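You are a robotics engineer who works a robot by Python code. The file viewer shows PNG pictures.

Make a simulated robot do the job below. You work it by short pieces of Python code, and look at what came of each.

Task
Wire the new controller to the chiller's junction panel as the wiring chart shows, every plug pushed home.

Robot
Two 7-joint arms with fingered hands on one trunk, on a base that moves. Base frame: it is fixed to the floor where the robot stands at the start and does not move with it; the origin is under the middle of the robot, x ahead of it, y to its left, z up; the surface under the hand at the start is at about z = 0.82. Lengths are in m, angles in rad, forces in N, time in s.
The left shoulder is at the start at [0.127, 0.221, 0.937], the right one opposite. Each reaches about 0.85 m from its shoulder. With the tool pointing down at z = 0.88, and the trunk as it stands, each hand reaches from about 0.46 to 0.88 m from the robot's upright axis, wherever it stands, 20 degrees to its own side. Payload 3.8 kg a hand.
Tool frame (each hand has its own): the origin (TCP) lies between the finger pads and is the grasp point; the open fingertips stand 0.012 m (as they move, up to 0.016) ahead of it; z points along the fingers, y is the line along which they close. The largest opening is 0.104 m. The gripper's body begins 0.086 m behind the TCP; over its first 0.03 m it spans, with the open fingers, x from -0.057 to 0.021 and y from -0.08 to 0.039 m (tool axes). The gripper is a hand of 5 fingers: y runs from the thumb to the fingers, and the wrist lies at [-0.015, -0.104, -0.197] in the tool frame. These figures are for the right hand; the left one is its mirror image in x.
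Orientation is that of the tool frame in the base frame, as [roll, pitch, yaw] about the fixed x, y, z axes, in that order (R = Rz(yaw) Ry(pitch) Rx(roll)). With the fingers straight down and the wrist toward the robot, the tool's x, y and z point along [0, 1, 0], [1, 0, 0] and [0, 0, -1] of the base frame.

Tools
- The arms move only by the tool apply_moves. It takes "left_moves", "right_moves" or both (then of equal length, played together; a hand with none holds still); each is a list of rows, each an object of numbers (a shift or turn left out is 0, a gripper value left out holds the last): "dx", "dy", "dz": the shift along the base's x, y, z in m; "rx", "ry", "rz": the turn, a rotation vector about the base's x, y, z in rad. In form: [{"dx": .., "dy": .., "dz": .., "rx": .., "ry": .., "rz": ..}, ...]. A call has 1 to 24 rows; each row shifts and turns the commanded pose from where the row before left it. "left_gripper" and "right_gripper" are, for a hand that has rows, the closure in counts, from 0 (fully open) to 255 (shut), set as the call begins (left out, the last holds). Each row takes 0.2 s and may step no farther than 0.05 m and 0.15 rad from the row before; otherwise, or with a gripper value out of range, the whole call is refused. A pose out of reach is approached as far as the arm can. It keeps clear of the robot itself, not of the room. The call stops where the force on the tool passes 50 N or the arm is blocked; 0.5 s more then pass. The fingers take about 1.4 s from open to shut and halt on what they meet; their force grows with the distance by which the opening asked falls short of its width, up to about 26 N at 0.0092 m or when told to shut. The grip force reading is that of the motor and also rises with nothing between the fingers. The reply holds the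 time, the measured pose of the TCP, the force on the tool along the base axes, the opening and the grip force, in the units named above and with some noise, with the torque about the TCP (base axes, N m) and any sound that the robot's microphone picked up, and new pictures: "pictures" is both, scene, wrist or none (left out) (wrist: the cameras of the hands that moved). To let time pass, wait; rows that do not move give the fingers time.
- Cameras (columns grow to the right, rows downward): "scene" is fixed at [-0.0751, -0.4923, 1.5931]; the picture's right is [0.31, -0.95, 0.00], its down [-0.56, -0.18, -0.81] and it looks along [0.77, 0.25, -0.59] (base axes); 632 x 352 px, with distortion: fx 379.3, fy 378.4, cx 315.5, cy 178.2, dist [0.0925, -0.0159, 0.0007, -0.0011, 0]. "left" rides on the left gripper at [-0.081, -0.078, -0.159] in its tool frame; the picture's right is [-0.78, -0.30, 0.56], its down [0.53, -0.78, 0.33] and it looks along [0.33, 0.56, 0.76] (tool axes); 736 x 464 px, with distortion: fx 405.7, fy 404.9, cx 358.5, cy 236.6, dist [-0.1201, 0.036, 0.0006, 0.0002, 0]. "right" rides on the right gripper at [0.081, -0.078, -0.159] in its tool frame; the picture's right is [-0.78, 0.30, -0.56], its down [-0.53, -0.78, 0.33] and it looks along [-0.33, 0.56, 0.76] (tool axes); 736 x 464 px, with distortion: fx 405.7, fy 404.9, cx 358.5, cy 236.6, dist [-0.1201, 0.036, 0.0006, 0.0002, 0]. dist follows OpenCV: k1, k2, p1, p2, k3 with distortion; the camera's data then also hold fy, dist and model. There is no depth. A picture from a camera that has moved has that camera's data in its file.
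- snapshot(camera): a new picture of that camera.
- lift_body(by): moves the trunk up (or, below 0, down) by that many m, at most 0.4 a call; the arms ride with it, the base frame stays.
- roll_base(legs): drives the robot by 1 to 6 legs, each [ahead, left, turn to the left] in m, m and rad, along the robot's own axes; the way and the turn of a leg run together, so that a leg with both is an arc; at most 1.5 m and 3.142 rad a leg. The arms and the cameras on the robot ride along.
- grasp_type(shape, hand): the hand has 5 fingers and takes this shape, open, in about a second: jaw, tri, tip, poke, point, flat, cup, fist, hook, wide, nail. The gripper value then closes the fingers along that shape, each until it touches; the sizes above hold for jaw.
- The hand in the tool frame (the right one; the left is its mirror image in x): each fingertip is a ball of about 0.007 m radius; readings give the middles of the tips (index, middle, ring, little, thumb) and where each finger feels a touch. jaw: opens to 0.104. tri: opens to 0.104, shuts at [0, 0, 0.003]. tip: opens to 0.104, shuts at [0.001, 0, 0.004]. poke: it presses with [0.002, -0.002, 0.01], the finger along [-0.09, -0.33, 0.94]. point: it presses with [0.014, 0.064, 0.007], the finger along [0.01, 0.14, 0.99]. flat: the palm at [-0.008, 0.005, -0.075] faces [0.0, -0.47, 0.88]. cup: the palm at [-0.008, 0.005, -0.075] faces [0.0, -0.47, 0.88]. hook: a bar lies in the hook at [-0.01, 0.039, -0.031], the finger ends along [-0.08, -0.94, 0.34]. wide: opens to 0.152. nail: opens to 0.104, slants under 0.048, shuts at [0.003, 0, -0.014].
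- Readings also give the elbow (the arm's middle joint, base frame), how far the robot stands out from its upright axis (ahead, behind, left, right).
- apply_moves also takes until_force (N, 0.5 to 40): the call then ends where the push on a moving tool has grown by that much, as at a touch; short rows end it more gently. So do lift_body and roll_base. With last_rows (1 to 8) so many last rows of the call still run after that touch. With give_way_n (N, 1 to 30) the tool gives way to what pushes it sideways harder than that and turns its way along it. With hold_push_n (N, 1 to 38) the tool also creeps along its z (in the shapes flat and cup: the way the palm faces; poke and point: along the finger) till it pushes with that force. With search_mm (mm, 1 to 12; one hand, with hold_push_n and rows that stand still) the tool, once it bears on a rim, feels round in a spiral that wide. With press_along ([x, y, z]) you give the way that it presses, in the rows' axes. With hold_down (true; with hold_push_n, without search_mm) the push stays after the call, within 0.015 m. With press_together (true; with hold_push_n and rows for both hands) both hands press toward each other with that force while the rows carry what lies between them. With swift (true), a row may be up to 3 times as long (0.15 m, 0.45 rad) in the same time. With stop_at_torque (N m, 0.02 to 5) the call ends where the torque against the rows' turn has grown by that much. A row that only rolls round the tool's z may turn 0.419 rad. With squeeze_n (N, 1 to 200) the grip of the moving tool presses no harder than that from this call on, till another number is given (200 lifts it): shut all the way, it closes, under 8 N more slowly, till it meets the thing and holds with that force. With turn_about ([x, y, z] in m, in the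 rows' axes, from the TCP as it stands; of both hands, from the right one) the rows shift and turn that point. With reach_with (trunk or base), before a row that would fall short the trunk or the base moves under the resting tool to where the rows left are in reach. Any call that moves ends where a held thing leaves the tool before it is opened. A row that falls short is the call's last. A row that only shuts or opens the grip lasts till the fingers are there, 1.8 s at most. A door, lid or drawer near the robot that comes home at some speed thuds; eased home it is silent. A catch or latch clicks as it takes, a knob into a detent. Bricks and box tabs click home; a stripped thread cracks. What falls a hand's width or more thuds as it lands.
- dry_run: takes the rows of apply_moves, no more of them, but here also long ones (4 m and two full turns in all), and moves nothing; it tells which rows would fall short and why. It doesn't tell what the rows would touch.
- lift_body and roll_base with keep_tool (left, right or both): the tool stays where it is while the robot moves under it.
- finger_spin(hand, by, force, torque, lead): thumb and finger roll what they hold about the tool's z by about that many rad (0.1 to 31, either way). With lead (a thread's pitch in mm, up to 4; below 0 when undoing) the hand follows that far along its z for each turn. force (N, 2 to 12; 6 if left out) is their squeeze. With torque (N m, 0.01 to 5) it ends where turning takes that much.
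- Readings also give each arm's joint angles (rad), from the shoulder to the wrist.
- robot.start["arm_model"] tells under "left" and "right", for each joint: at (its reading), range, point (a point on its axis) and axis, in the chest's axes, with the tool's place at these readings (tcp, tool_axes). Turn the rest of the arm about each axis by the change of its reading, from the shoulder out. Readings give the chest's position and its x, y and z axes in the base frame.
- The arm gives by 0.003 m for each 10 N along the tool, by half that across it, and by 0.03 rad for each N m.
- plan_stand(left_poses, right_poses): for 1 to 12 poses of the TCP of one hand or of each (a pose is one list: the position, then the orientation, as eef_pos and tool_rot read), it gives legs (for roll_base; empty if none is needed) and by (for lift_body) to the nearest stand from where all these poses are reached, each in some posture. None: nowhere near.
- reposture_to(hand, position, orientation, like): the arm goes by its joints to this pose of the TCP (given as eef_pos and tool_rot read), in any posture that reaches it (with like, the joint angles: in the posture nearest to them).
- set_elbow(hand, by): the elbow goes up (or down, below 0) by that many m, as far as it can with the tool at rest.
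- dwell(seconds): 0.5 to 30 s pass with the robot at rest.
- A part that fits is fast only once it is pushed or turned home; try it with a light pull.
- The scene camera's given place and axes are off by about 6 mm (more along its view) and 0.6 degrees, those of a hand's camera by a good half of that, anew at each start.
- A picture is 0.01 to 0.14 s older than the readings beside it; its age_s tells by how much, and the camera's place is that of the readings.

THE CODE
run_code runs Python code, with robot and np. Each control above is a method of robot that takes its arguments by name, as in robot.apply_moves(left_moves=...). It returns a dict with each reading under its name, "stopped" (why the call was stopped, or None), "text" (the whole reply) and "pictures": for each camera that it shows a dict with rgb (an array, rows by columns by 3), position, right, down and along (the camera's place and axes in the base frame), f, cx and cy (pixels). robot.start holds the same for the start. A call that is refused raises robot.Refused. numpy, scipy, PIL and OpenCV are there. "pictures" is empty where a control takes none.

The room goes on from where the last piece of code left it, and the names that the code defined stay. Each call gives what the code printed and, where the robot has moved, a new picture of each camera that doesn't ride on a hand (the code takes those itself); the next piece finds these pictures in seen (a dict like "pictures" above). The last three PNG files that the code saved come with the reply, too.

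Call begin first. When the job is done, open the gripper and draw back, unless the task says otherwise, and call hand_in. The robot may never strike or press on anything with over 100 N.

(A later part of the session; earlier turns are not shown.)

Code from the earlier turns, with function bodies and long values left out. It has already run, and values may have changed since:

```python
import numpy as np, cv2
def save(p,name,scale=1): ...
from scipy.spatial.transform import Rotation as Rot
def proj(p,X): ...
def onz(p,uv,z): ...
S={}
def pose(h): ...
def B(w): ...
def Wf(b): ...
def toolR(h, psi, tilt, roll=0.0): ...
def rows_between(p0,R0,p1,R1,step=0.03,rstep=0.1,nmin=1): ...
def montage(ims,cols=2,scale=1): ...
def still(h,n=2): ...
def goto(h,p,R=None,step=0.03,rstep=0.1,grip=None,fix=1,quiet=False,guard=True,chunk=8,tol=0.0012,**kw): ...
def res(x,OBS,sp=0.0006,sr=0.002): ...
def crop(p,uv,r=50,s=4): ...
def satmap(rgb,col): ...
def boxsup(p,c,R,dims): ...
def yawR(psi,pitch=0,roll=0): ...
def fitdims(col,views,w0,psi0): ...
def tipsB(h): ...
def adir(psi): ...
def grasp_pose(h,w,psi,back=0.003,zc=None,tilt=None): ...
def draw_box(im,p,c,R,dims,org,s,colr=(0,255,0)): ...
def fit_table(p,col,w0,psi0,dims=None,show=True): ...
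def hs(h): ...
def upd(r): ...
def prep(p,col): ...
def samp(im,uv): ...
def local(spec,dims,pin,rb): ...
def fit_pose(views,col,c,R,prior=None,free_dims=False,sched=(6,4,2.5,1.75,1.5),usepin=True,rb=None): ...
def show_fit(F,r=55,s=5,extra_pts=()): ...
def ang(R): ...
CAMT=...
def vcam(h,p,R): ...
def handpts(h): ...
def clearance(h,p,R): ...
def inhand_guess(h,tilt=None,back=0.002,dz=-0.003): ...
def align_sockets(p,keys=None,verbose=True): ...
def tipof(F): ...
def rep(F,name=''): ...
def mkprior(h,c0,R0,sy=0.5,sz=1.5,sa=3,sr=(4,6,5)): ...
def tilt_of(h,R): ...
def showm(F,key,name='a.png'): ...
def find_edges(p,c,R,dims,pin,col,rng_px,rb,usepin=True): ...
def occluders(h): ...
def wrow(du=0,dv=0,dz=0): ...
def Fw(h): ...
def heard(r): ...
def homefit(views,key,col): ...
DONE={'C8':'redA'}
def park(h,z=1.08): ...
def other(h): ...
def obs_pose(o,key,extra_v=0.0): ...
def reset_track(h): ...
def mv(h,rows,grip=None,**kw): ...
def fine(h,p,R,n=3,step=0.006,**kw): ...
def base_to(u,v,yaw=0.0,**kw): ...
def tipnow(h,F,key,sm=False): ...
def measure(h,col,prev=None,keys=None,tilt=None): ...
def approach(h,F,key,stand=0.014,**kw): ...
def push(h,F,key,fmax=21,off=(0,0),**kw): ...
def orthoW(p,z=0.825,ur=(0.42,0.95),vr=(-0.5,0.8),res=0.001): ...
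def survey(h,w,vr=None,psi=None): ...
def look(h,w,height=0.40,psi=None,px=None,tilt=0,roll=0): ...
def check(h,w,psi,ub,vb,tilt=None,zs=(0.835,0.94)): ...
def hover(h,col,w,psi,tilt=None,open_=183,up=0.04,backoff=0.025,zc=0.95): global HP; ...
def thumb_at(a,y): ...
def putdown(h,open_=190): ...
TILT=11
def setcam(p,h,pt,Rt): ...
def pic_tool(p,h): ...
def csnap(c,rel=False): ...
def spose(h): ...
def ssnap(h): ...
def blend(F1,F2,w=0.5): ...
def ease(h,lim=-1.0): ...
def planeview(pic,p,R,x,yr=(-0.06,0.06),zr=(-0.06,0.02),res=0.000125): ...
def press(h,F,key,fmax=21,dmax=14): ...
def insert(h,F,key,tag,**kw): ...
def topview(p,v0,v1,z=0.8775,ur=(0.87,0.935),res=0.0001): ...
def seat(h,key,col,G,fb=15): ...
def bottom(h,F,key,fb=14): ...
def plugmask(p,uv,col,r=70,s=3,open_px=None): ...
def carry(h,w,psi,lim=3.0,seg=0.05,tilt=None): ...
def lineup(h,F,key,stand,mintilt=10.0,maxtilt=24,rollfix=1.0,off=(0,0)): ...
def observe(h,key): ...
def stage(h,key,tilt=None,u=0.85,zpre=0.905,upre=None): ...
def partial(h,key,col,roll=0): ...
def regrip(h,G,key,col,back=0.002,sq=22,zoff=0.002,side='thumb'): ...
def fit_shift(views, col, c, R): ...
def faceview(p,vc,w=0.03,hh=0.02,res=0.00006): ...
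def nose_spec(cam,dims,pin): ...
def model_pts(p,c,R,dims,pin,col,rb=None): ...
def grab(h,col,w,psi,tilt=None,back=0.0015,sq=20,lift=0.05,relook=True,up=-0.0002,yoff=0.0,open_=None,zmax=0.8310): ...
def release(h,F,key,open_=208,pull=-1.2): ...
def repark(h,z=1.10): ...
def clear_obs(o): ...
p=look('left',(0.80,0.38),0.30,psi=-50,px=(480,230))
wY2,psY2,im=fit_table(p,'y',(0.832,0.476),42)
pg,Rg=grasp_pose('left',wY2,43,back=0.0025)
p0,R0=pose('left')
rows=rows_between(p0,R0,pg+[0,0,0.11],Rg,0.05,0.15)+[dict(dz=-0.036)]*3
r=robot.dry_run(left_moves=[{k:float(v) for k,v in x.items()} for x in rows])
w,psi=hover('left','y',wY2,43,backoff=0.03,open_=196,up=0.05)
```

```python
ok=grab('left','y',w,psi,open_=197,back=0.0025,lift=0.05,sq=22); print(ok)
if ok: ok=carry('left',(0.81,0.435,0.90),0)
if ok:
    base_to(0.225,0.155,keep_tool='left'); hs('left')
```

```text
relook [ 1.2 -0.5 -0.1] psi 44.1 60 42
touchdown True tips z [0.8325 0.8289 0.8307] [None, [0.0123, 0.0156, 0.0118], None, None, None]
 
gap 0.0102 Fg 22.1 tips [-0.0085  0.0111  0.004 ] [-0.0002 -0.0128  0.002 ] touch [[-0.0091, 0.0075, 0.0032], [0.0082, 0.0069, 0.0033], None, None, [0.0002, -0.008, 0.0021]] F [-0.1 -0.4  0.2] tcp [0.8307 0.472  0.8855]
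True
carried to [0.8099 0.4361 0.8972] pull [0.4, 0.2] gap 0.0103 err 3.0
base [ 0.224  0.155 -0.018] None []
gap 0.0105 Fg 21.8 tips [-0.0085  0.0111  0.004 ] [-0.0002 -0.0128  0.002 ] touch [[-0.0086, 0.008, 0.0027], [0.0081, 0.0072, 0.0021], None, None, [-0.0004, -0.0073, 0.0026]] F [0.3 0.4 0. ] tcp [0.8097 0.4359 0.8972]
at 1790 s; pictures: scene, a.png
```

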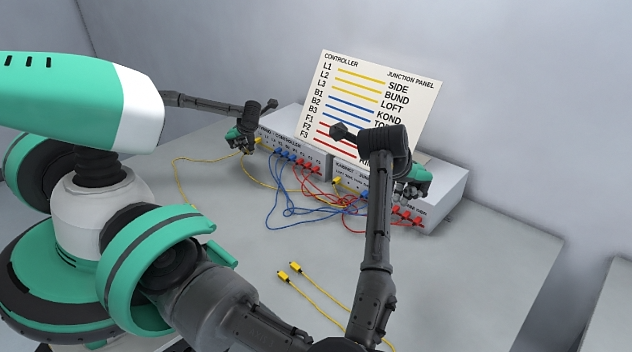

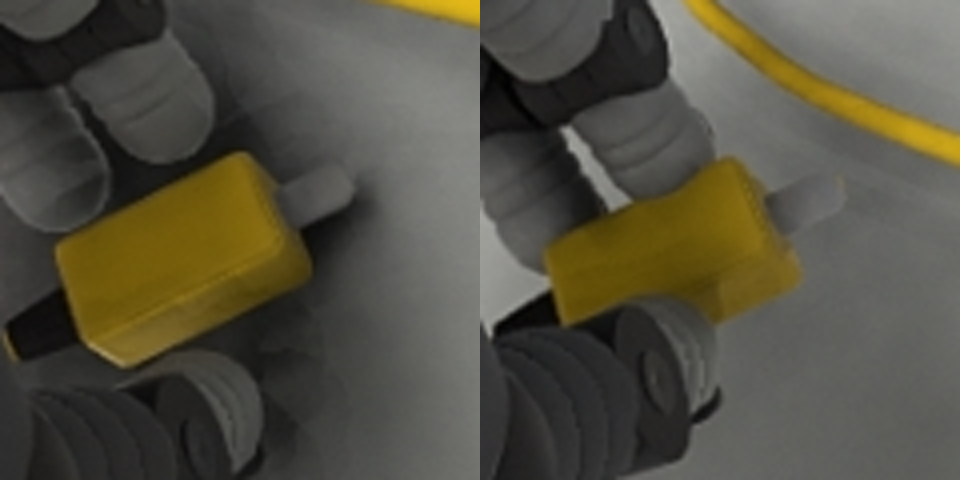

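```python
stage('left','C2')
F=measure('left','y'); showm(F,'C2','b.png')
e=ang(F['R']); print(e)
if F['inl']>50 and max(abs(np.array(e)))<12:
    F2=approach('left',F,'C2',stand=0.018)
    print(((F2['ct']+F2['Rt'][:,0]*0.023-F['ct']-F['Rt'][:,0]*0.023)*1e3).round(1))
```

```text
gap 0.0099 Fg 22.3 tips [-0.0094  0.011   0.0029] [-0.0002 -0.0128  0.002 ] touch [[-0.0087, 0.0058, 0.0024], [0.0082, 0.0069, 0.0024], None, None, [0.0005, -0.0082, 0.003]] F [ 0.3  0.6 -0.1] tcp [0.849  0.4277 0.8757]
  q [ 1.81  0.65 -1.87  1.4   1.1  -1.68  2.43] elbow [0.5408 0.5183 1.1397]
align ['C1', 'C2'] before [ 0.42 -0.54] shift [0.06 0.16 0.38] [ 0.4 -0.4 -0. ] rms 0.23
 c [0.8532 0.4273 0.8696] rpy [ 1.2 -1.7 -1.6] tip [0.8765 0.4267 0.8703] n 90 80 med 0.65 sd [0.12 0.14 0.27 1.3  1.3  0.79]
  in tool [-3.1 -1.3  7.5] tilt 11.0 nres 6
[ 1.2 -1.7 -1.6]
align ['C1', 'C2'] before [ 1.07 -0.28] shift [0.46 0.07 0.49] [ 0.3 -0.7 -0.6] rms 0.35
 c [0.8808 0.4278 0.8711] rpy [1.2 0.5 1.6] tip [0.9042 0.4284 0.871 ] n 74 58 med 0.43 sd [0.14 0.15 0.28 1.16 1.32 0.75]
  in tool [-3.9 -1.5  7.1] tilt 10.3 nres 11
  tip-socket mm [-16.9   0.4   0.1]
[-0.7  0.4  0.2]
at 1802 s; pictures: scene, b.png, a.png
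```

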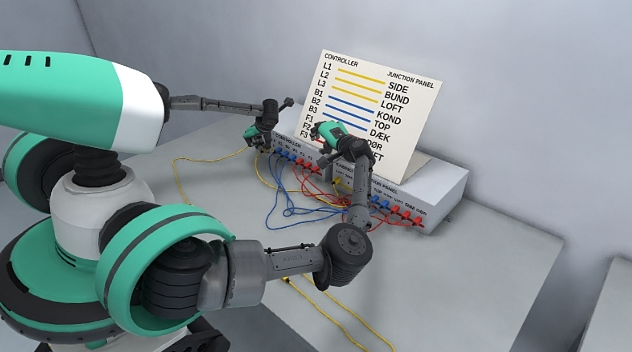

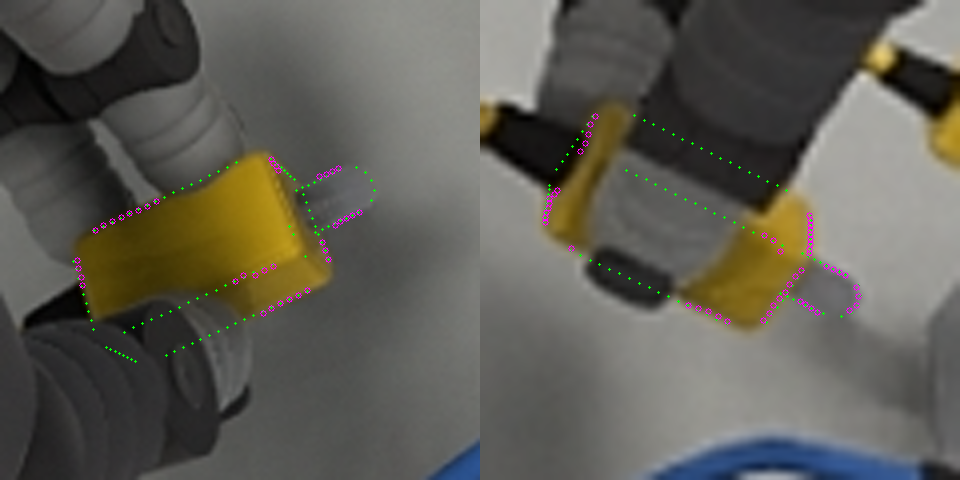

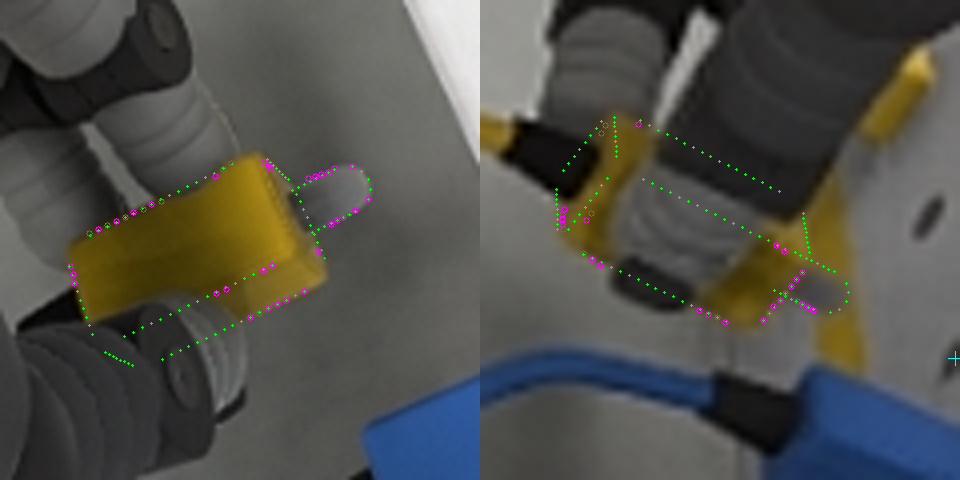

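```python
Fb=blend(F,F2,0.55)
st=push('left',Fb,'C2'); print(st)
if st=='home':
    release('left',Fb,'C2'); DONE['C2']='yelB'
else: hs('left')
```

```text
cmd 1 [0.6 0.2 1.1] [-0.5 -0.  -0.2]  
  cmd 3 [ 2.  -0.  -0.1] [-1.6  0.4 -0.1]  
  cmd 5 [ 4.  -0.2  0.7] [-4.9  0.2 -0.3]  
  cmd 7 [5.9 1.1 0.5] [-5.5  0.4 -0.6]  
  cmd 9 [ 5.9 -0.5  0.3] [-9.   0.6  0.1]  
  cmd 11 [ 6.5 -0.4  1.3] [-10.2   0.6   0.3]  
  cmd 13 [ 9.2 -0.   0.7] [-9.3  0.1 -0.2] snap 
  cmd 14 [11.6 -0.6  1.4] [-10.5   0.4  -0.1]  
home
  bottom [12.5  0.2  0.1] [-16.    0.6   0. ] 4
  ease [-16.0, -12.1, -5.8, -2.9, -1.8, -0.4] [-0.4 -2.6 -1.1] [ 9.1 -0.4  0.9] 
gap 0.0191 Fg 0.1 tips [-0.0083  0.0162  0.0043] [-0.0001 -0.018   0.0036] touch None F [-0.2  0.3  0.1] tcp [0.9028 0.4291 0.8778]
 
C2 c [0.9073 0.4275 0.8698] rpy [-1.7  1.9  2. ] tip [0.9306 0.4283 0.869 ] n 156 132 med 0.58 sd [0.09 0.08 0.14 0.73 0.93 0.67]
  offset from home mm [ 0.1  -0.6  -1.05]
at 1828 s; pictures: scene, b.png
```

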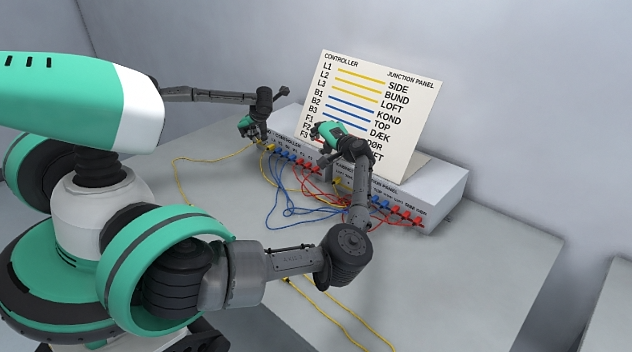

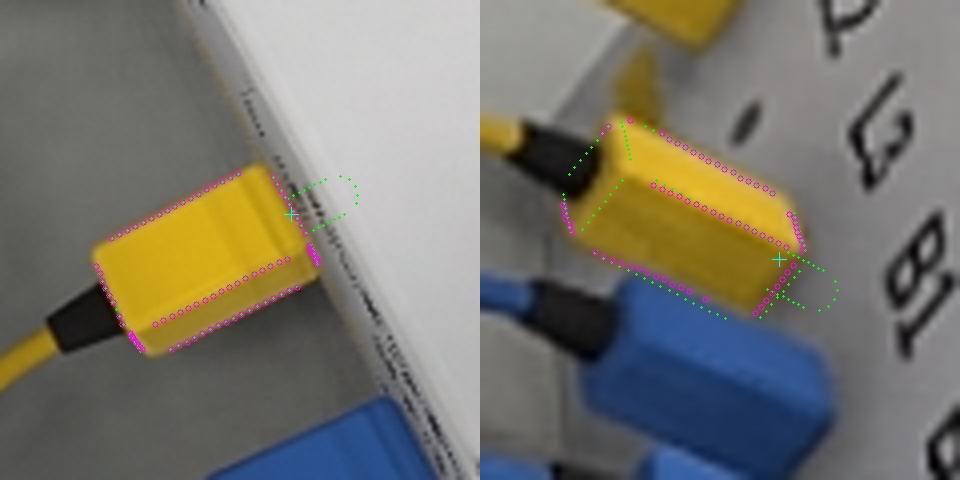

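```python
clear_obs('right')
goto('left',B([0.80,0.43,0.97]),quiet=True,fix=0); park('left')
base_to(0.11,0.27)
p=look('right',(0.62,0.0),0.36,roll=-12)
save(orthoW(p,ur=(0.45,0.95),vr=(-0.4,0.4),res=0.0009),'b.png')
w,psi,im=fit_table(p,'y',(0.587,-0.003),88)
w,psi=hover('right','y',w,psi,tilt=14,backoff=0.03,open_=192); print(np.round(S['right_joint angles'],2))
```

```text
right reparked [ 0.6653 -0.2057  1.1   ] [ 2.    1.55 -1.31  2.1   1.52 -1.47  0.53] None 
base [ 0.113  0.268 -0.026] None []
right at [ 0.4691 -0.0906  1.0545] err mm [-21.2   0.8  -8.8] rot [-0.017 -0.04   0.002] F [-0.7, 0.5, 0.3] q [ 2.    2.04 -1.35  2.51  1.51 -1.21  0.49] elb [ 0.05 -0.22  1.11] []
plug y [ 0.5868 -0.002   0.8277] psi 85.8 rms 0.52
right at [ 0.5821 -0.0322  0.9534] err mm [ 2.2 -2.5 -3.4] rot [ 0.004  0.006 -0.003] F [-0.4, 1.3, -0.4] q [ 1.76  1.57 -1.56  2.19  1.32 -0.96  0.82] elb [ 0.18 -0.24  1.13] []
right at [ 0.5878 -0.0369  0.8716] err mm [-3.4  2.1  1. ] rot [-0.007  0.003 -0.002] F [-0.3, -0.5, -0.1] q [ 1.6   1.54 -1.65  2.13  1.14 -0.76  0.89] elb [ 0.19 -0.24  1.12] []
plug y [ 0.5872 -0.002   0.8277] psi 86.4 rms 0.54
[ 1.6   1.54 -1.65  2.14  1.14 -0.76  0.89]
at 1843 s; pictures: scene, b.png, a.png
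```

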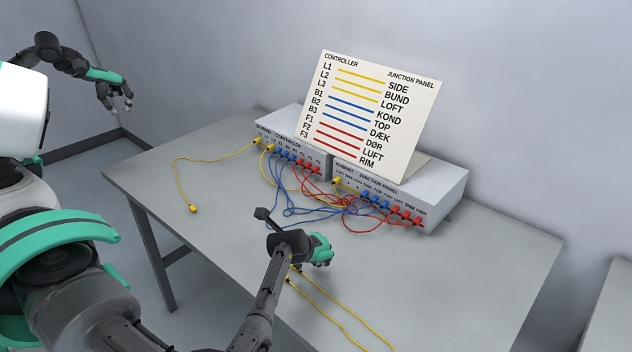

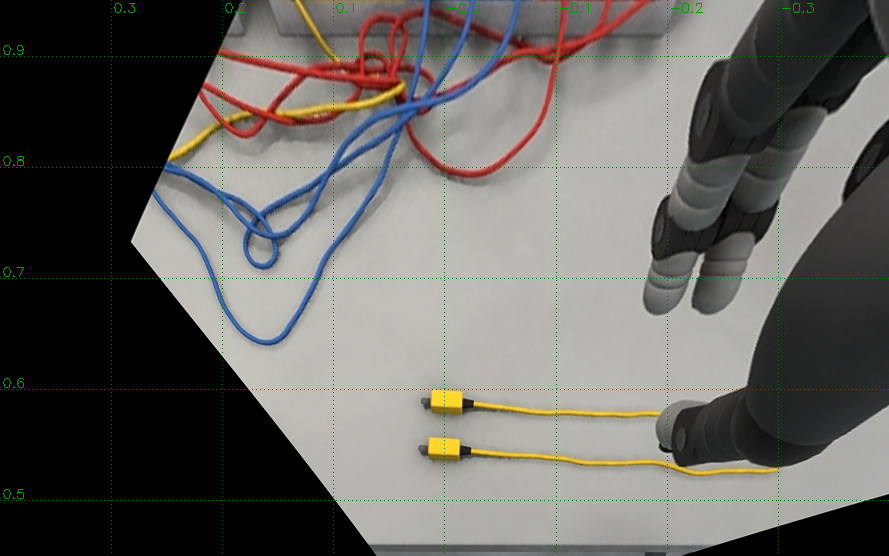

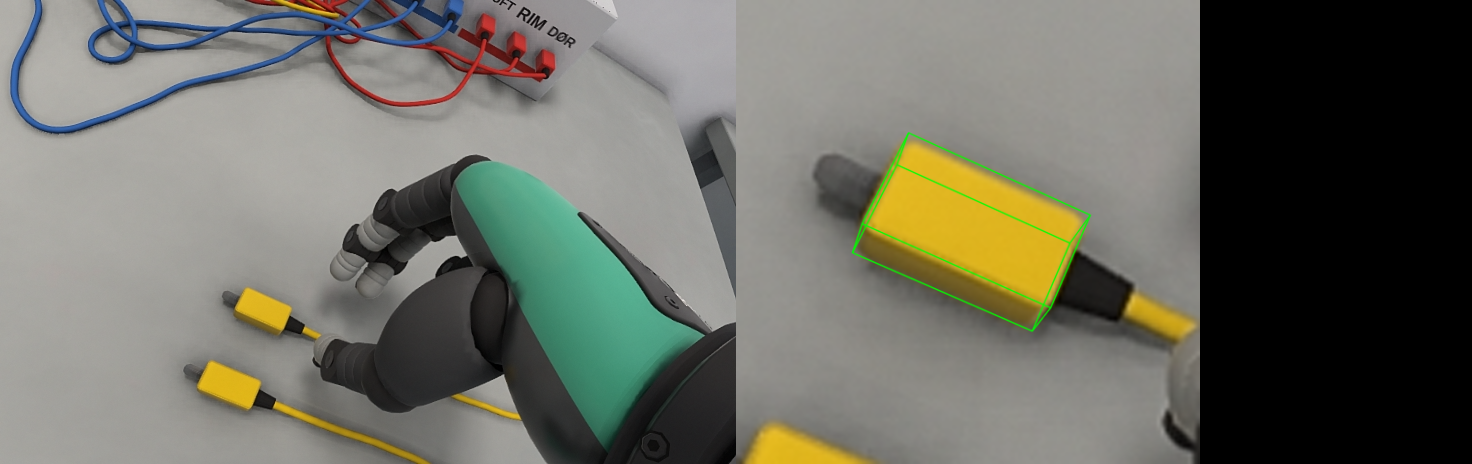

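```python
ok=grab('right','y',w,psi,tilt=12,open_=196,back=0.0025,lift=0.06,sq=22); print(ok)
def campose(h,c,along,up_hint):
    # tool pose so that hand camera sits at c, looks along 'along'; tool -z (wrist) as near as possible to up_hint
    a=CAMT[h][1][:,2]; along=np.array(along,float)/np.linalg.norm(along)
    R,_=Rot.align_vectors([along,up_hint],[a,np.array([0,0,-1.])],weights=[1000,1]); R=R.as_matrix()
    return np.array(c)-R@CAMT[h][0],R
print(CAMT['left'])
```

```text
relook [-0.2 -0.2 -0. ] psi 86.6 60 45
touchdown True tips z [0.8309 0.828  0.8313] [None, [-0.0135, 0.017, 0.0125], None, None, None]
 
gap 0.0081 Fg 22.1 tips [0.0098 0.0108 0.0035] [-0.0001 -0.0126  0.0024] touch [[0.0101, 0.007, 0.0038], [-0.0094, 0.0079, 0.0032], None, None, [0.0006, -0.008, 0.0024]] F [-0.3 -0.5  0.1] tcp [ 0.5883 -0.0044  0.8959]
True
(array([-0.081, -0.078, -0.159]), array([[-0.78,  0.53,  0.33],
       [-0.3 , -0.78,  0.56],
       [ 0.56,  0.33,  0.76]]))
at 1851 s; pictures: scene, a.png
```

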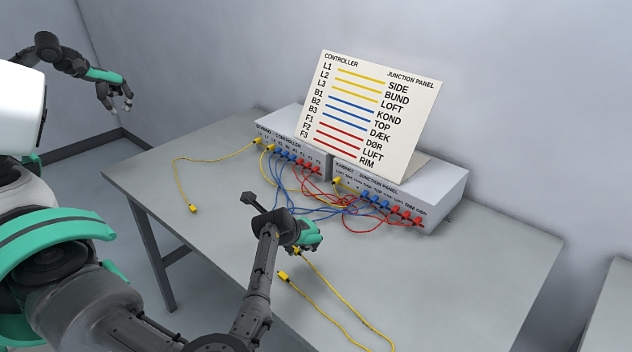

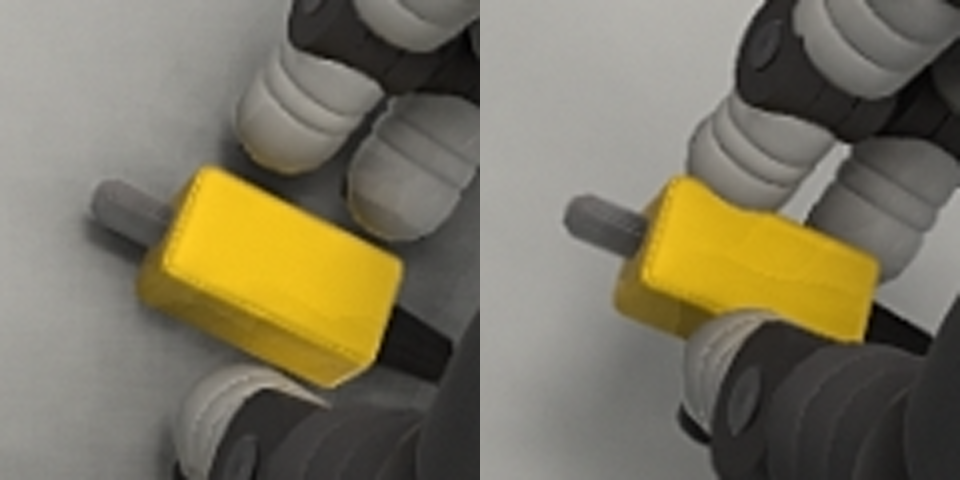

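```python
ok=carry('right',(0.63,0.03,0.99),90,tilt=12)
def campose(h,c,along,up_hint,px=(358,236)):
    a=CAMT[h][1]@np.array([(px[0]-358)/405,(px[1]-236)/405,1]); a/=np.linalg.norm(a); along=np.array(along,float)/np.linalg.norm(along)
    R,_=Rot.align_vectors([along,np.array(up_hint)/np.linalg.norm(up_hint)],[a,np.array([0,0,-1.])],weights=[1000,1]); R=R.as_matrix()
    return np.array(c)-R@CAMT[h][0],R
pt=pose('right')[0]
for hint in [(-1,0,0.3),(-1,0,1),(0,0,1),(-1,0,-0.3)]:
    pl,Rl=campose('left',pt+B([0,0.32,-0.005]),B([0,-1,0]),B(hint),px=(480,200))
    p0,R0=pose('left'); rows=rows_between(p0,R0,pl,Rl,0.1,0.3)
    r=robot.dry_run(left_moves=[{k:float(v) for k,v in x.items()} for x in rows])
    print(hint,Wf(pl),'wrist',Wf(pl+Rl@np.array([0.015,-0.104,-0.197])),r['text'][:200].replace('\n',' | '))
```

```text
carried to [0.6277 0.0287 0.9873] pull [0.3, 0.3, 0.3] gap 0.0069 err 3.8
(-1, 0, 0.3) [0.6579 0.1687 1.0503] wrist [0.6514 0.3902 1.0775] every row is in reach | left fingertips at the last pose, as now bent (base frame): [[0.655, -0.104, 1.044], [0.658, -0.106, 1.061], [0.676, -0.046, 1.082], [0.678, -0.041, 1.093], [0.689, -0.099, 1.047
(-1, 0, 1) [0.6865 0.1687 1.0278] wrist [0.6936 0.3902 1.0549] every row is in reach | left fingertips at the last pose, as now bent (base frame): [[0.68, -0.114, 1.029], [0.69, -0.119, 1.042], [0.717, -0.063, 1.064], [0.725, -0.06, 1.074], [0.712, -0.108, 1.017]]
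(0, 0, 1) [0.7015 0.1687 0.9729] wrist [0.7257 0.3902 0.987 ] every row is in reach | left fingertips at the last pose, as now bent (base frame): [[0.698, -0.122, 0.984], [0.714, -0.129, 0.986], [0.754, -0.079, 0.998], [0.767, -0.078, 1.001], [0.715, -0.11, 0.956]
(-1, 0, -0.3) [0.6155 0.1687 1.0557] wrist [0.5951 0.3902 1.0747] left hand would fall short: row 3, 4, 5, 6, 7, 8, 9, 10, 11 (row 3: joint 4 at its end (1 is at the shoulder); short by 0.042 m and 0.244 rad; another posture of the arm reaches the last pose; with re
at 1856 s; pictures: scene
```

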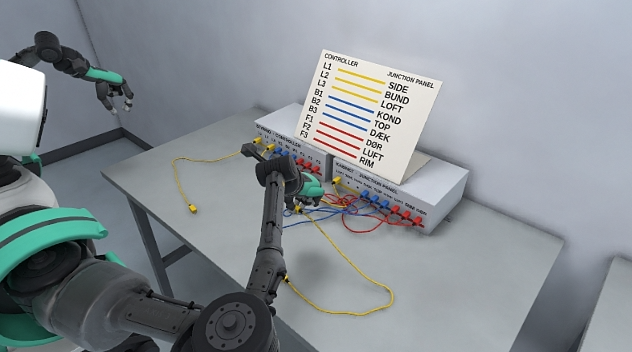

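```python
pl,Rl=campose('left',pt+B([0,0.32,-0.005]),B([0,-1,0]),B((-1,0,1)),px=(480,200))
goto('left',pl+B([0,0.15,0.03]),Rl,fix=0,quiet=True,step=0.04,rstep=0.13); goto('left',pl,Rl,fix=0,quiet=True); still('left'); still('right')
pf=csnap('left'); p0,R0=pose('right')
def frontview(pf,c,yv,zv,res=0.00015,half=(0.055,0.03,0.06)):
    ys=np.arange(-half[0],half[0],res); zs=np.arange(half[2],-half[1],-res); YY,ZZ=np.meshgrid(ys,zs)
    X=c+YY.reshape(-1,1)*yv+ZZ.reshape(-1,1)*zv
    uv=proj(pf,X).astype(np.float32).reshape(len(zs),len(ys),2)
    im=cv2.remap(pf['rgb'],uv[...,0],uv[...,1],cv2.INTER_CUBIC)
    return im,(lambda y,z:(int(round((y+half[0])/res)),int(round((half[2]-z)/res))))
c0,Rp=inhand_guess('right',12)
im,px=frontview(pf,c0,R0[:,1],np.array([0,0,1.]))
im=np.clip((im/255.)**0.7*255,0,255).astype(np.uint8)
FV=im.copy()
for y in np.arange(-0.05,0.051,0.01): cv2.line(im,px(y,-0.03),px(y,-0.027),(255,0,0),1)
cv2.drawMarker(im,px(0,0),(255,0,0)); save(im,'a.png'); save(pf['rgb'],'b.png')
```

```text
at 1867 s; pictures: scene, a.png, b.png
```

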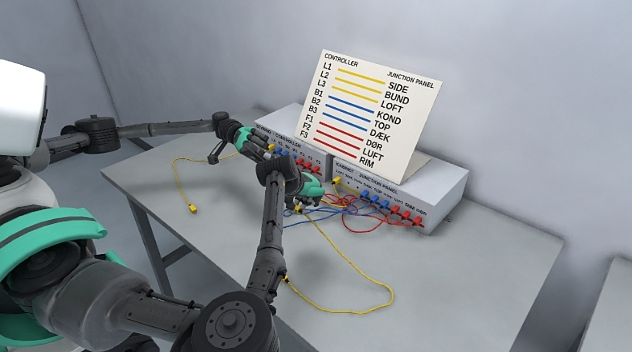

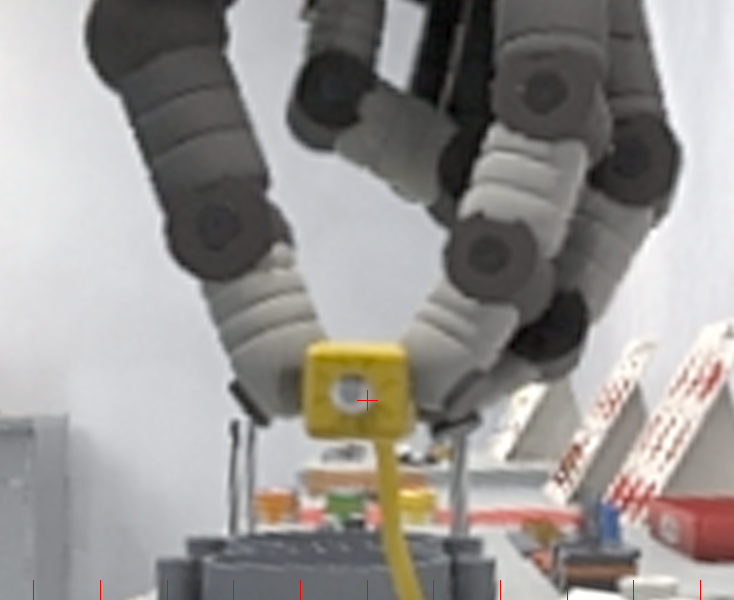

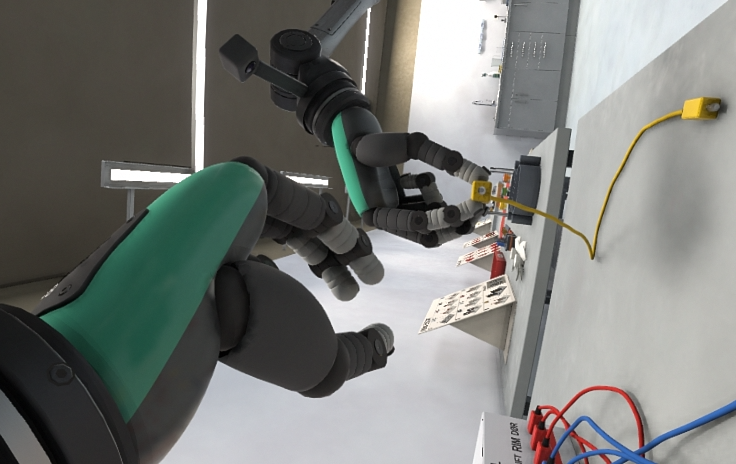

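```python
goto('left',pl+B([0,0.15,0.05]),Rl,fix=0,quiet=True,step=0.04); park('left')
base_to(0.18,0.29,keep_tool='right')
ok=carry('right',(0.72,0.04,0.97),45,tilt=12)
if ok:
    base_to(0.24,0.32,keep_tool='right')
    ok=carry('right',(0.80,0.0485,0.935),0,tilt=13)
p=csnap('right'); save(p['rgb'],'a.png'); hs('right'); print(np.round(S['right_joint angles'],2))
```

```text
base [ 0.178  0.293 -0.027] None []
carried to [0.7187 0.0395 0.9726] pull [0.5, 0.3] gap 0.0072 err 2.9
base [ 0.242  0.315 -0.026] None []
carried to [0.7992 0.049  0.9334] pull [0.3, 0.4] gap 0.0082 err 1.9
gap 0.0082 Fg 15.7 tips [0.0087 0.008  0.0038] [-0.0001 -0.0118  0.0023] touch [[0.008, 0.0062, 0.0037], [-0.0051, 0.0108, 0.0054], None, None, [0.0019, -0.0077, 0.0036]] F [ 0.1 -0.4 -0.2] tcp [0.7992 0.049  0.9334]
[ 1.68  0.76 -1.54  1.7   0.96 -1.94  2.45]
at 1885 s; pictures: scene, a.png
```

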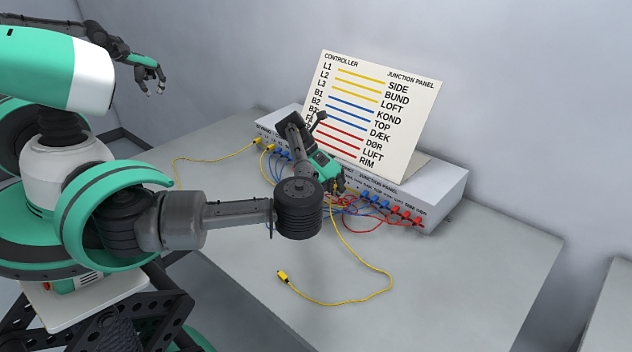

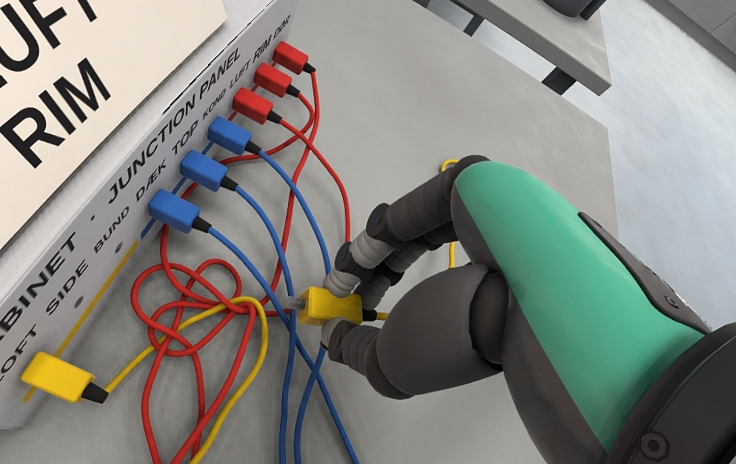

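```python
print(np.round(np.array(S['right_fingertips']),4))
a=ssnap('right'); a['occ']=occluders('right'); c0,R0=inhand_guess('right',12)
G=fit_pose([a],'y',c0,R0,mkprior('right',c0,R0,3,2,3,(8,8,15)),sched=(10,8,6,4,2.5,2)); rep(G)
p_,R_=pose('right'); print('in tool',(R_.T@(G['c']-p_)*1e3).round(1))
save(montage([crop(a,(330,305),60,5)]+show_fit(G,60,5,[])),'a.png')
```

```text
[[ 0.0087  0.008   0.0038]
 [-0.0079  0.0137  0.0041]
 [-0.0256 -0.0041 -0.0663]
 [-0.037  -0.0055 -0.0708]
 [-0.0001 -0.0118  0.0023]]
 c [0.8061 0.0491 0.9277] rpy [ 2.2 -4.7 18.8] tip [0.8281 0.0566 0.9296] n 63 54 med 0.52 sd [0.28 0.29 0.8  1.46 0.9  0.75]
in tool [ 5.4 -0.   7.1]
at 1885 s; pictures: a.png
```

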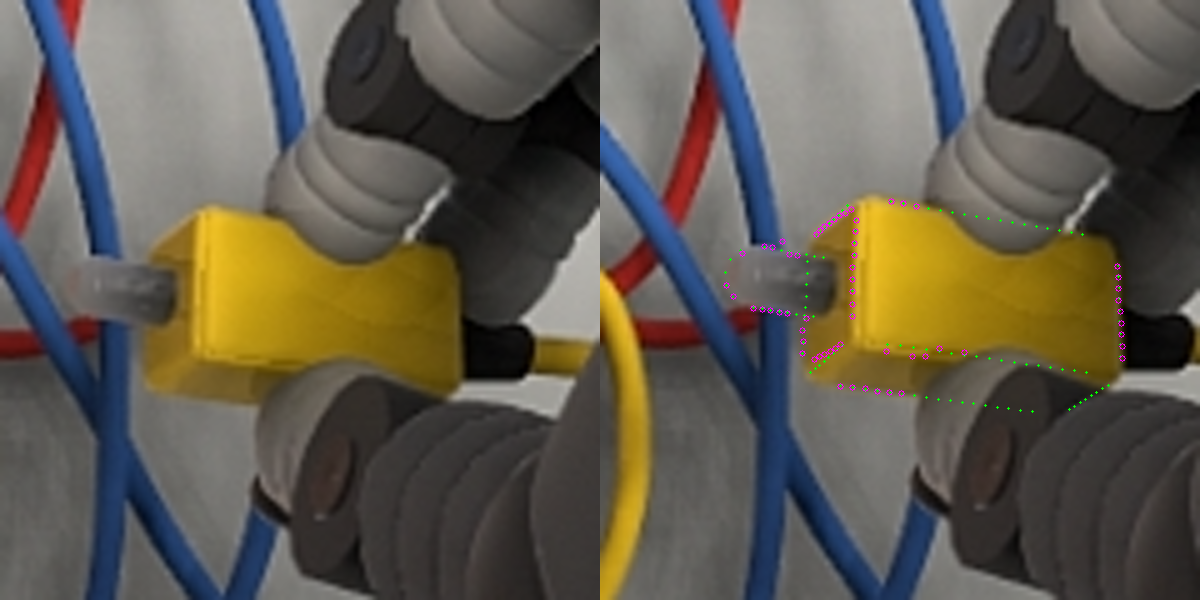

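```python
ok=carry('right',(0.74,0.02,0.94),25,tilt=12)
base_to(0.14,0.26,keep_tool='right')
if ok: ok=carry('right',(0.64,-0.04,0.90),50,tilt=10)
hs('right')
if ok:
    putdown('right',open_=188)
    goto('right',pose('right')[0]+B([-0.015,-0.025,0.02]),fix=0,quiet=True); still('right')
    p=csnap('right'); save(p['rgb'],'a.png')
```

```text
carried to [0.7403 0.0209 0.9416] pull [0.3, 0.5] gap 0.0087 err 1.9
base [ 0.135  0.263 -0.028] None []
carried to [ 0.639  -0.0426  0.8993] pull [0.4, 0.1, 0.8] gap 0.0089 err 2.8
gap 0.0089 Fg 15.2 tips [0.0084 0.0093 0.0042] [ 0.001  -0.0123  0.0027] touch [[0.0091, 0.0075, 0.0045], [-0.0078, 0.0091, 0.003], None, None, [0.0029, -0.0076, 0.0031]] F [-0.1  0.7 -0.2] tcp [ 0.639  -0.0426  0.8993]
right at [ 0.6234 -0.065   0.8844] err mm [ 0.5 -2.9  0.8] rot [ 0.001  0.    -0.002] F [0.0, -0.8, -0.7] q [ 1.6   1.4  -1.62  2.19  0.79 -1.27  1.68] elb [ 0.26 -0.24  1.12] []
at 1903 s; pictures: scene, a.png
```

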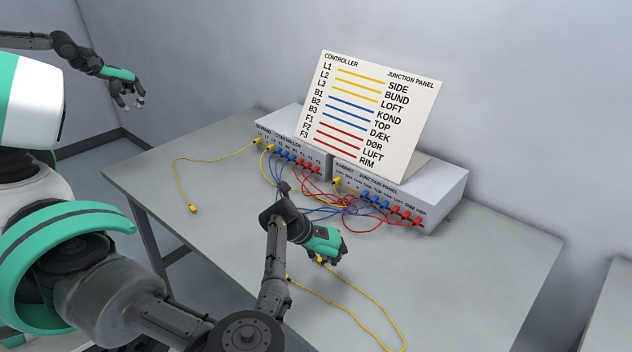

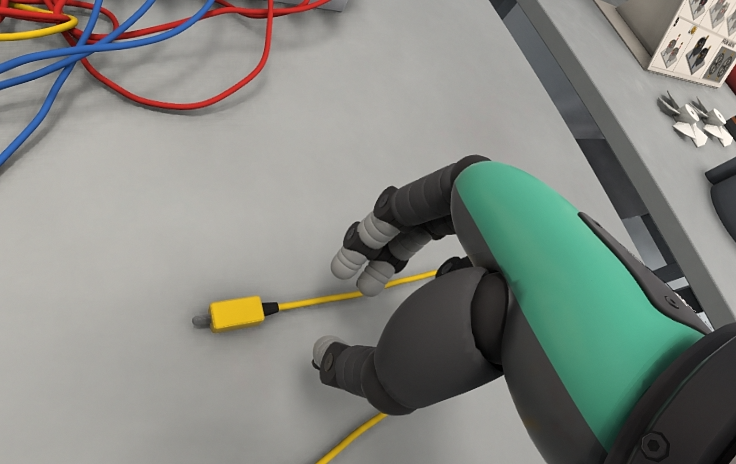

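```python
w0=Wf(onz(p,np.array([237.,313.]),0.828)[0]); w,psi,im=fit_table(p,'y',w0[:2],85)
w,psi=hover('right','y',w,psi,tilt=12,backoff=0.03,open_=190)
ok=grab('right','y',w,psi,tilt=12,open_=192,back=0.0005,lift=0.06,sq=22); print(ok)
def inhand(h,col,tilt=12,name='b.png'):
    a=ssnap(h); a['occ']=occluders(h); c0,R0=inhand_guess(h,tilt)
    G=fit_pose([a],col,c0,R0,mkprior(h,c0,R0,3,2,3,(6,6,10)),sched=(9,7,6,4,2.5,2))
    p_,R_=pose(h); Rn=R_@(R_.T@R0); d=np.degrees(Rot.from_matrix(R0.T@G['R']).as_euler('xyz'))
    print('in tool',(R_.T@(G['c']-p_)*1e3).round(1),'rel rpy',d.round(1),G['n'],G['inl']); save(montage(show_fit(G,60,4,[])),name); return G
if ok: G=inhand('right','y')
```

```text
plug y [ 0.6458 -0.0276  0.8277] psi 85.8 rms 0.37
right at [ 0.6425 -0.0594  0.8717] err mm [ 0.9 -0.8  0.9] rot [0.002 0.002 0.   ] F [-0.1, 0.3, 0.6] q [ 1.5   1.45 -1.54  2.    1.16 -0.78  0.83] elb [ 0.24 -0.25  1.12] []
plug y [ 0.6444 -0.0274  0.8277] psi 86.7 rms 0.47
right at [ 0.6412 -0.0284  0.8428] err mm [ 3.1 -0.3 -2.2] rot [0.002 0.002 0.001] F [0.4, 1.4, 0.8] q [ 1.53  1.38 -1.66  2.02  1.01 -0.74  0.98] elb [ 0.26 -0.24  1.12] []
relook [ 0.3 -1.6  0. ] psi 86.0 77 57
touchdown True tips z [0.831  0.8273 0.8298] [None, [-0.0129, 0.0175, 0.0124], None, None, None]
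 
gap 0.0104 Fg 22.2 tips [0.0084 0.0127 0.0044] [ 0.0008 -0.0121  0.0022] touch [[0.0086, 0.0078, 0.0041], [-0.0095, 0.0065, 0.0029], None, None, [0.0009, -0.0072, 0.0026]] F [ 0.4  0.  -0.3] tcp [ 0.6479 -0.0293  0.8948]
True
in tool [ 1.1 -0.7  6.8] rel rpy [-0.8  0.8 -0.7] 54 45
at 1916 s; pictures: scene, a.png, b.png
```

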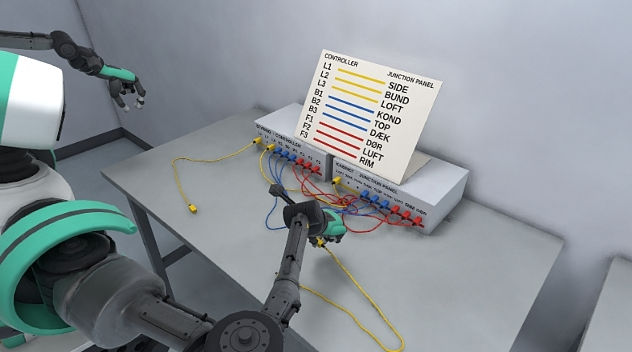

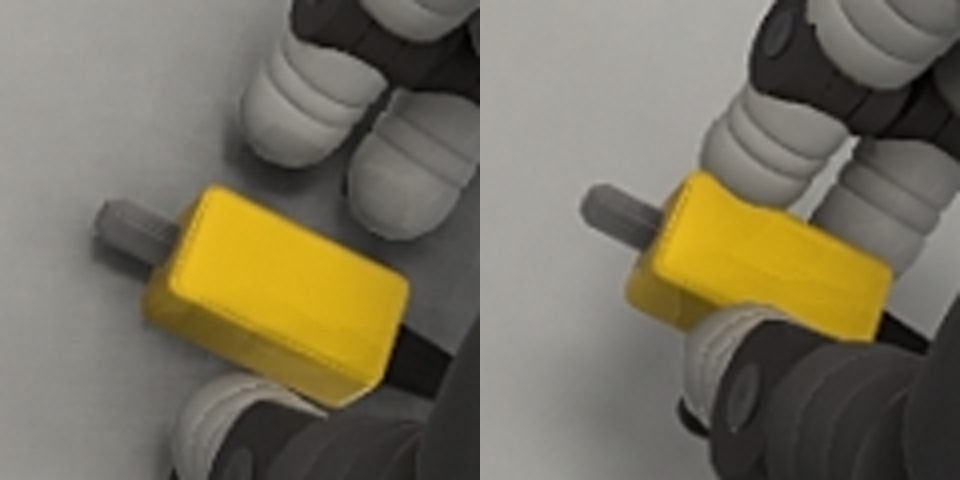

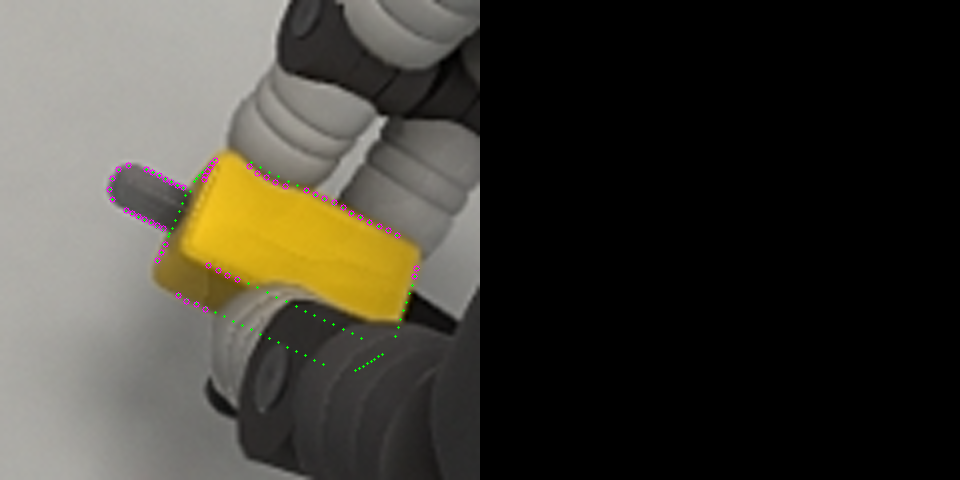

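```python
ok=carry('right',(0.72,0.02,0.94),40,tilt=12)
if ok:
    base_to(0.24,0.32,keep_tool='right')
    ok=carry('right',(0.80,0.0485,0.93),0,tilt=13)
hs('right')
if ok:
    ROLL=-12
    stage('right','J2',tilt=14,u=0.852)
    F=measure('right','y',tilt=12); showm(F,'J2')
    b=F['views'][1]
    save(montage([F['views'][0]['rgb'],b['rgb']]),'b.png')
```

```text
carried to [0.7176 0.0208 0.939 ] pull [0.5, 0.4, 0.3] gap 0.0091 err 2.8
base [ 0.243  0.319 -0.023] None []
carried to [0.801  0.0475 0.9304] pull [0.3, 0.5] gap 0.0095 err 1.5
gap 0.0095 Fg 22.0 tips [0.0071 0.0113 0.0044] [-0.0001 -0.0123  0.0027] touch [[0.0079, 0.0057, 0.0033], [-0.0101, 0.0071, 0.0033], None, None, [-0.0011, -0.0069, 0.0028]] F [ 0.3 -0.1 -0.3] tcp [0.801  0.0475 0.9304]
left at [0.8023 0.4287 1.0309] err mm [ 20.1 -35.8  -9.3] rot [-0.08  -0.054 -0.136] F [-1.1, 0.5, 0.2] q [-1.15  1.98  1.22  1.82  2.88 -0.44 -1.32] elb [0.45 0.79 1.16] []
left at [0.8063 0.4208 1.0282] err mm [ 76.1 -88.  -36.6] rot [-0.085 -0.047 -0.136] F [-0.2, -0.5, -0.7] q [-1.16  2.    1.23  1.81  2.88 -0.43 -1.33] elb [0.45 0.79 1.16] []
gap 0.0096 Fg 22.1 tips [0.0079 0.0095 0.003 ] [ 0.0002 -0.0128  0.0026] touch [[0.0081, 0.0059, 0.0028], [-0.0103, 0.0073, 0.0035], None, None, [0.0005, -0.0092, 0.0031]] F [ 0.2 -0.5  0. ] tcp [0.8537 0.0483 0.8762]
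  q [ 1.59  0.52 -1.65  1.36  0.74 -1.89  2.4 ] elbow [ 0.5506 -0.0305  1.0941]
align ['J1', 'J2'] before [ 0.22 -0.4 ] shift [-0.18 -0.16  0.12] [-0.3  0.1 -0.5] rms 0.15
 c [0.8547 0.0487 0.8712] rpy [-12.6  -0.7   0.3] tip [0.878  0.0488 0.8715] n 69 53 med 0.67 sd [0.21 0.26 0.4  1.72 2.18 1.04]
  in tool [ 0.3 -1.5  5.5] tilt 14.1 nres 6
at 1935 s; pictures: scene, a.png, b.png
```

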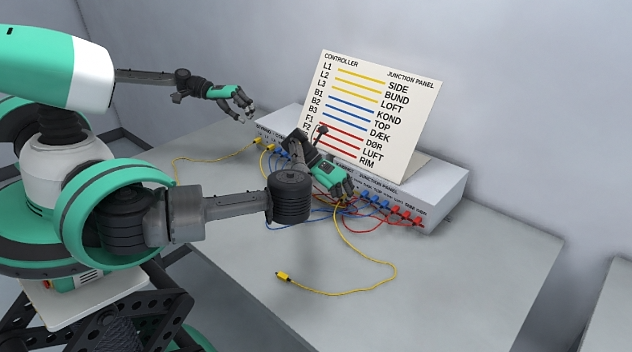

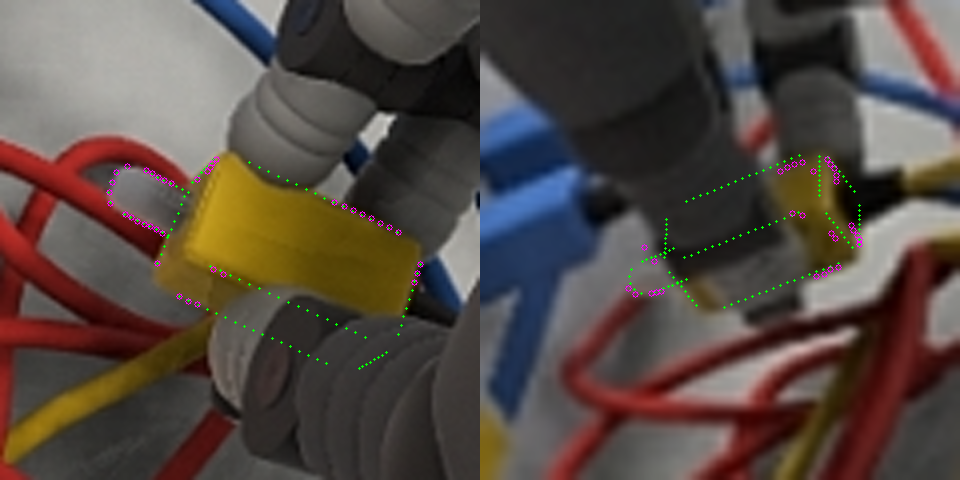

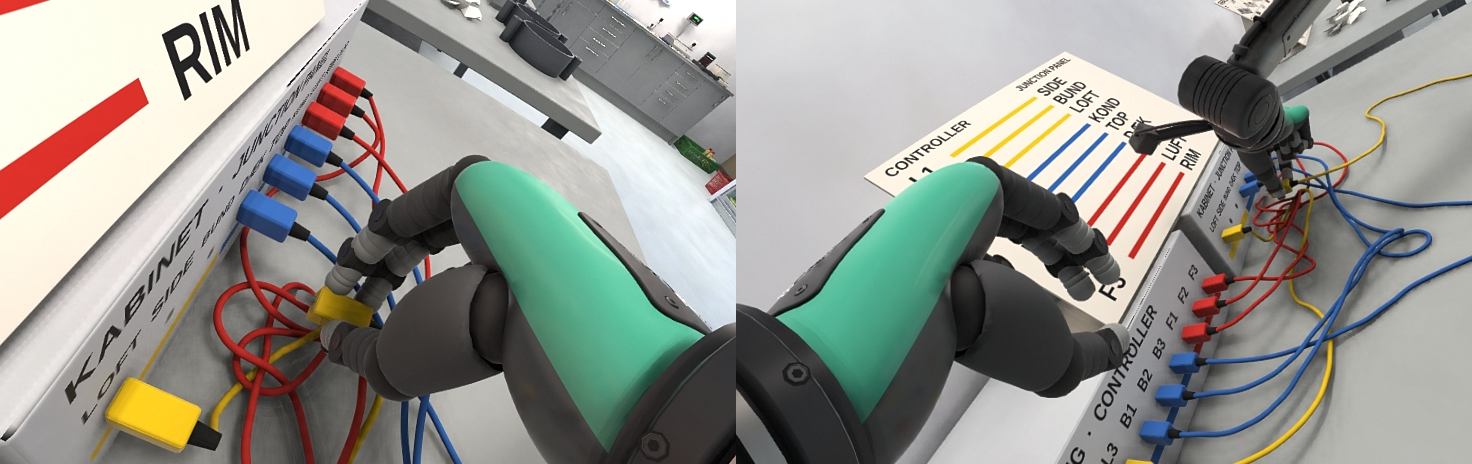

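```python
goto('right',B([0.82,0.0485,0.91]),quiet=True,fix=0,step=0.015)
goto('left',B([0.68,0.60,1.12]),quiet=True,fix=0,step=0.04)
repark('left',z=1.12); hs('right')
```

```text
right at [0.818  0.0467 0.9113] err mm [ 2.   1.8 -1.3] rot [ 0.     0.001 -0.002] F [0.3, -1.1, -0.2] q [ 1.62  0.63 -1.61  1.58  0.76 -2.01  2.43] elb [ 0.54 -0.05  1.11] []
left at [0.6819 0.5997 1.1175] err mm [-1.9  0.3  2.5] rot [-0.006  0.001  0.002] F [0.2, -0.3, -0.9] q [-0.72  1.37  1.2   1.97  2.58 -1.03 -0.99] elb [0.29 0.83 1.1 ] []
left reparked [0.683 0.679 1.119] [ 1.09  1.59 -0.34  2.08  1.54 -1.52  0.53] None 
gap 0.0088 Fg 21.9 tips [0.0078 0.0112 0.0035] [-0.0001 -0.0132  0.0027] touch [[0.0081, 0.0074, 0.0028], [-0.0099, 0.0058, 0.0035], None, None, [0.0005, -0.0077, 0.0034]] F [-0.3 -0.2  0.3] tcp [0.8173 0.0475 0.9101]
at 1944 s; pictures: scene
```

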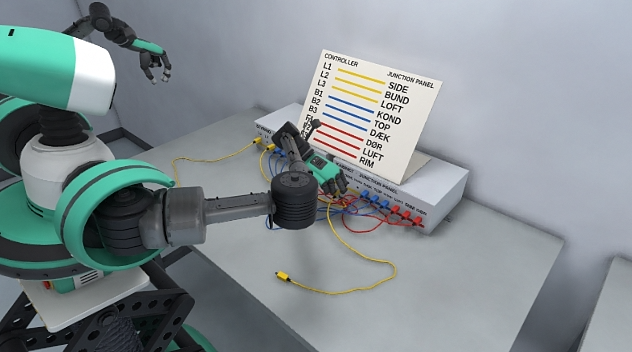

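```python
repark('left',z=1.10)
stage('right','J2',tilt=14,u=0.852)
F=measure('right','y',tilt=12); showm(F,'J2')
b=F['views'][1]
save(montage([F['views'][0]['rgb'],b['rgb']]),'b.png'); print(np.round(S['left_joint angles'],2))
```

```text
left reparked [0.6839 0.6798 1.1026] [ 1.43  1.64 -0.74  2.12  1.54 -1.45  0.53] None 
right at [0.8342 0.0485 0.9006] err mm [ 2.8 -0.   4.4] rot [ 0.001 -0.002 -0.004] F [-0.5, -0.2, -0.3] q [ 1.63  0.59 -1.64  1.5   0.76 -1.96  2.41] elb [ 0.54 -0.05  1.11] []
left at [0.8795 0.33   0.9936] err mm [ 3.   2.8 -2. ] rot [-0.004  0.005  0.001] F [0.3, 0.4, 0.4] q [ 1.18  0.61 -0.9   1.35  2.12 -0.76 -1.13] elb [0.53 0.68 1.02] []
gap 0.0091 Fg 21.8 tips [0.0071 0.0107 0.0048] [ 0.0001 -0.0128  0.0034] touch [[0.007, 0.0072, 0.0038], [-0.008, 0.006, 0.0025], None, None, [0.0003, -0.008, 0.0028]] F [ 0.2  0.9 -0.6] tcp [0.8517 0.0481 0.8774]
  q [ 1.59  0.53 -1.65  1.38  0.73 -1.9   2.4 ] elbow [ 0.5515 -0.032   1.0932]
align ['J1', 'J2'] before [-0.24  0.25] shift [ 0.17  0.08 -0.04] [ 0.1 -0.1  0.3] rms 0.11
 c [0.8537 0.0471 0.8704] rpy [-8.2  0.  -3.7] tip [0.877  0.0455 0.8704] n 85 67 med 0.45 sd [0.13 0.21 0.26 1.3  1.15 0.86]
  in tool [-0.5 -0.1  7. ] tilt 14.2 nres 6
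[ 1.18  0.61 -0.9   1.35  2.12 -0.75 -1.13]
at 1955 s; pictures: scene, a.png, b.png
```

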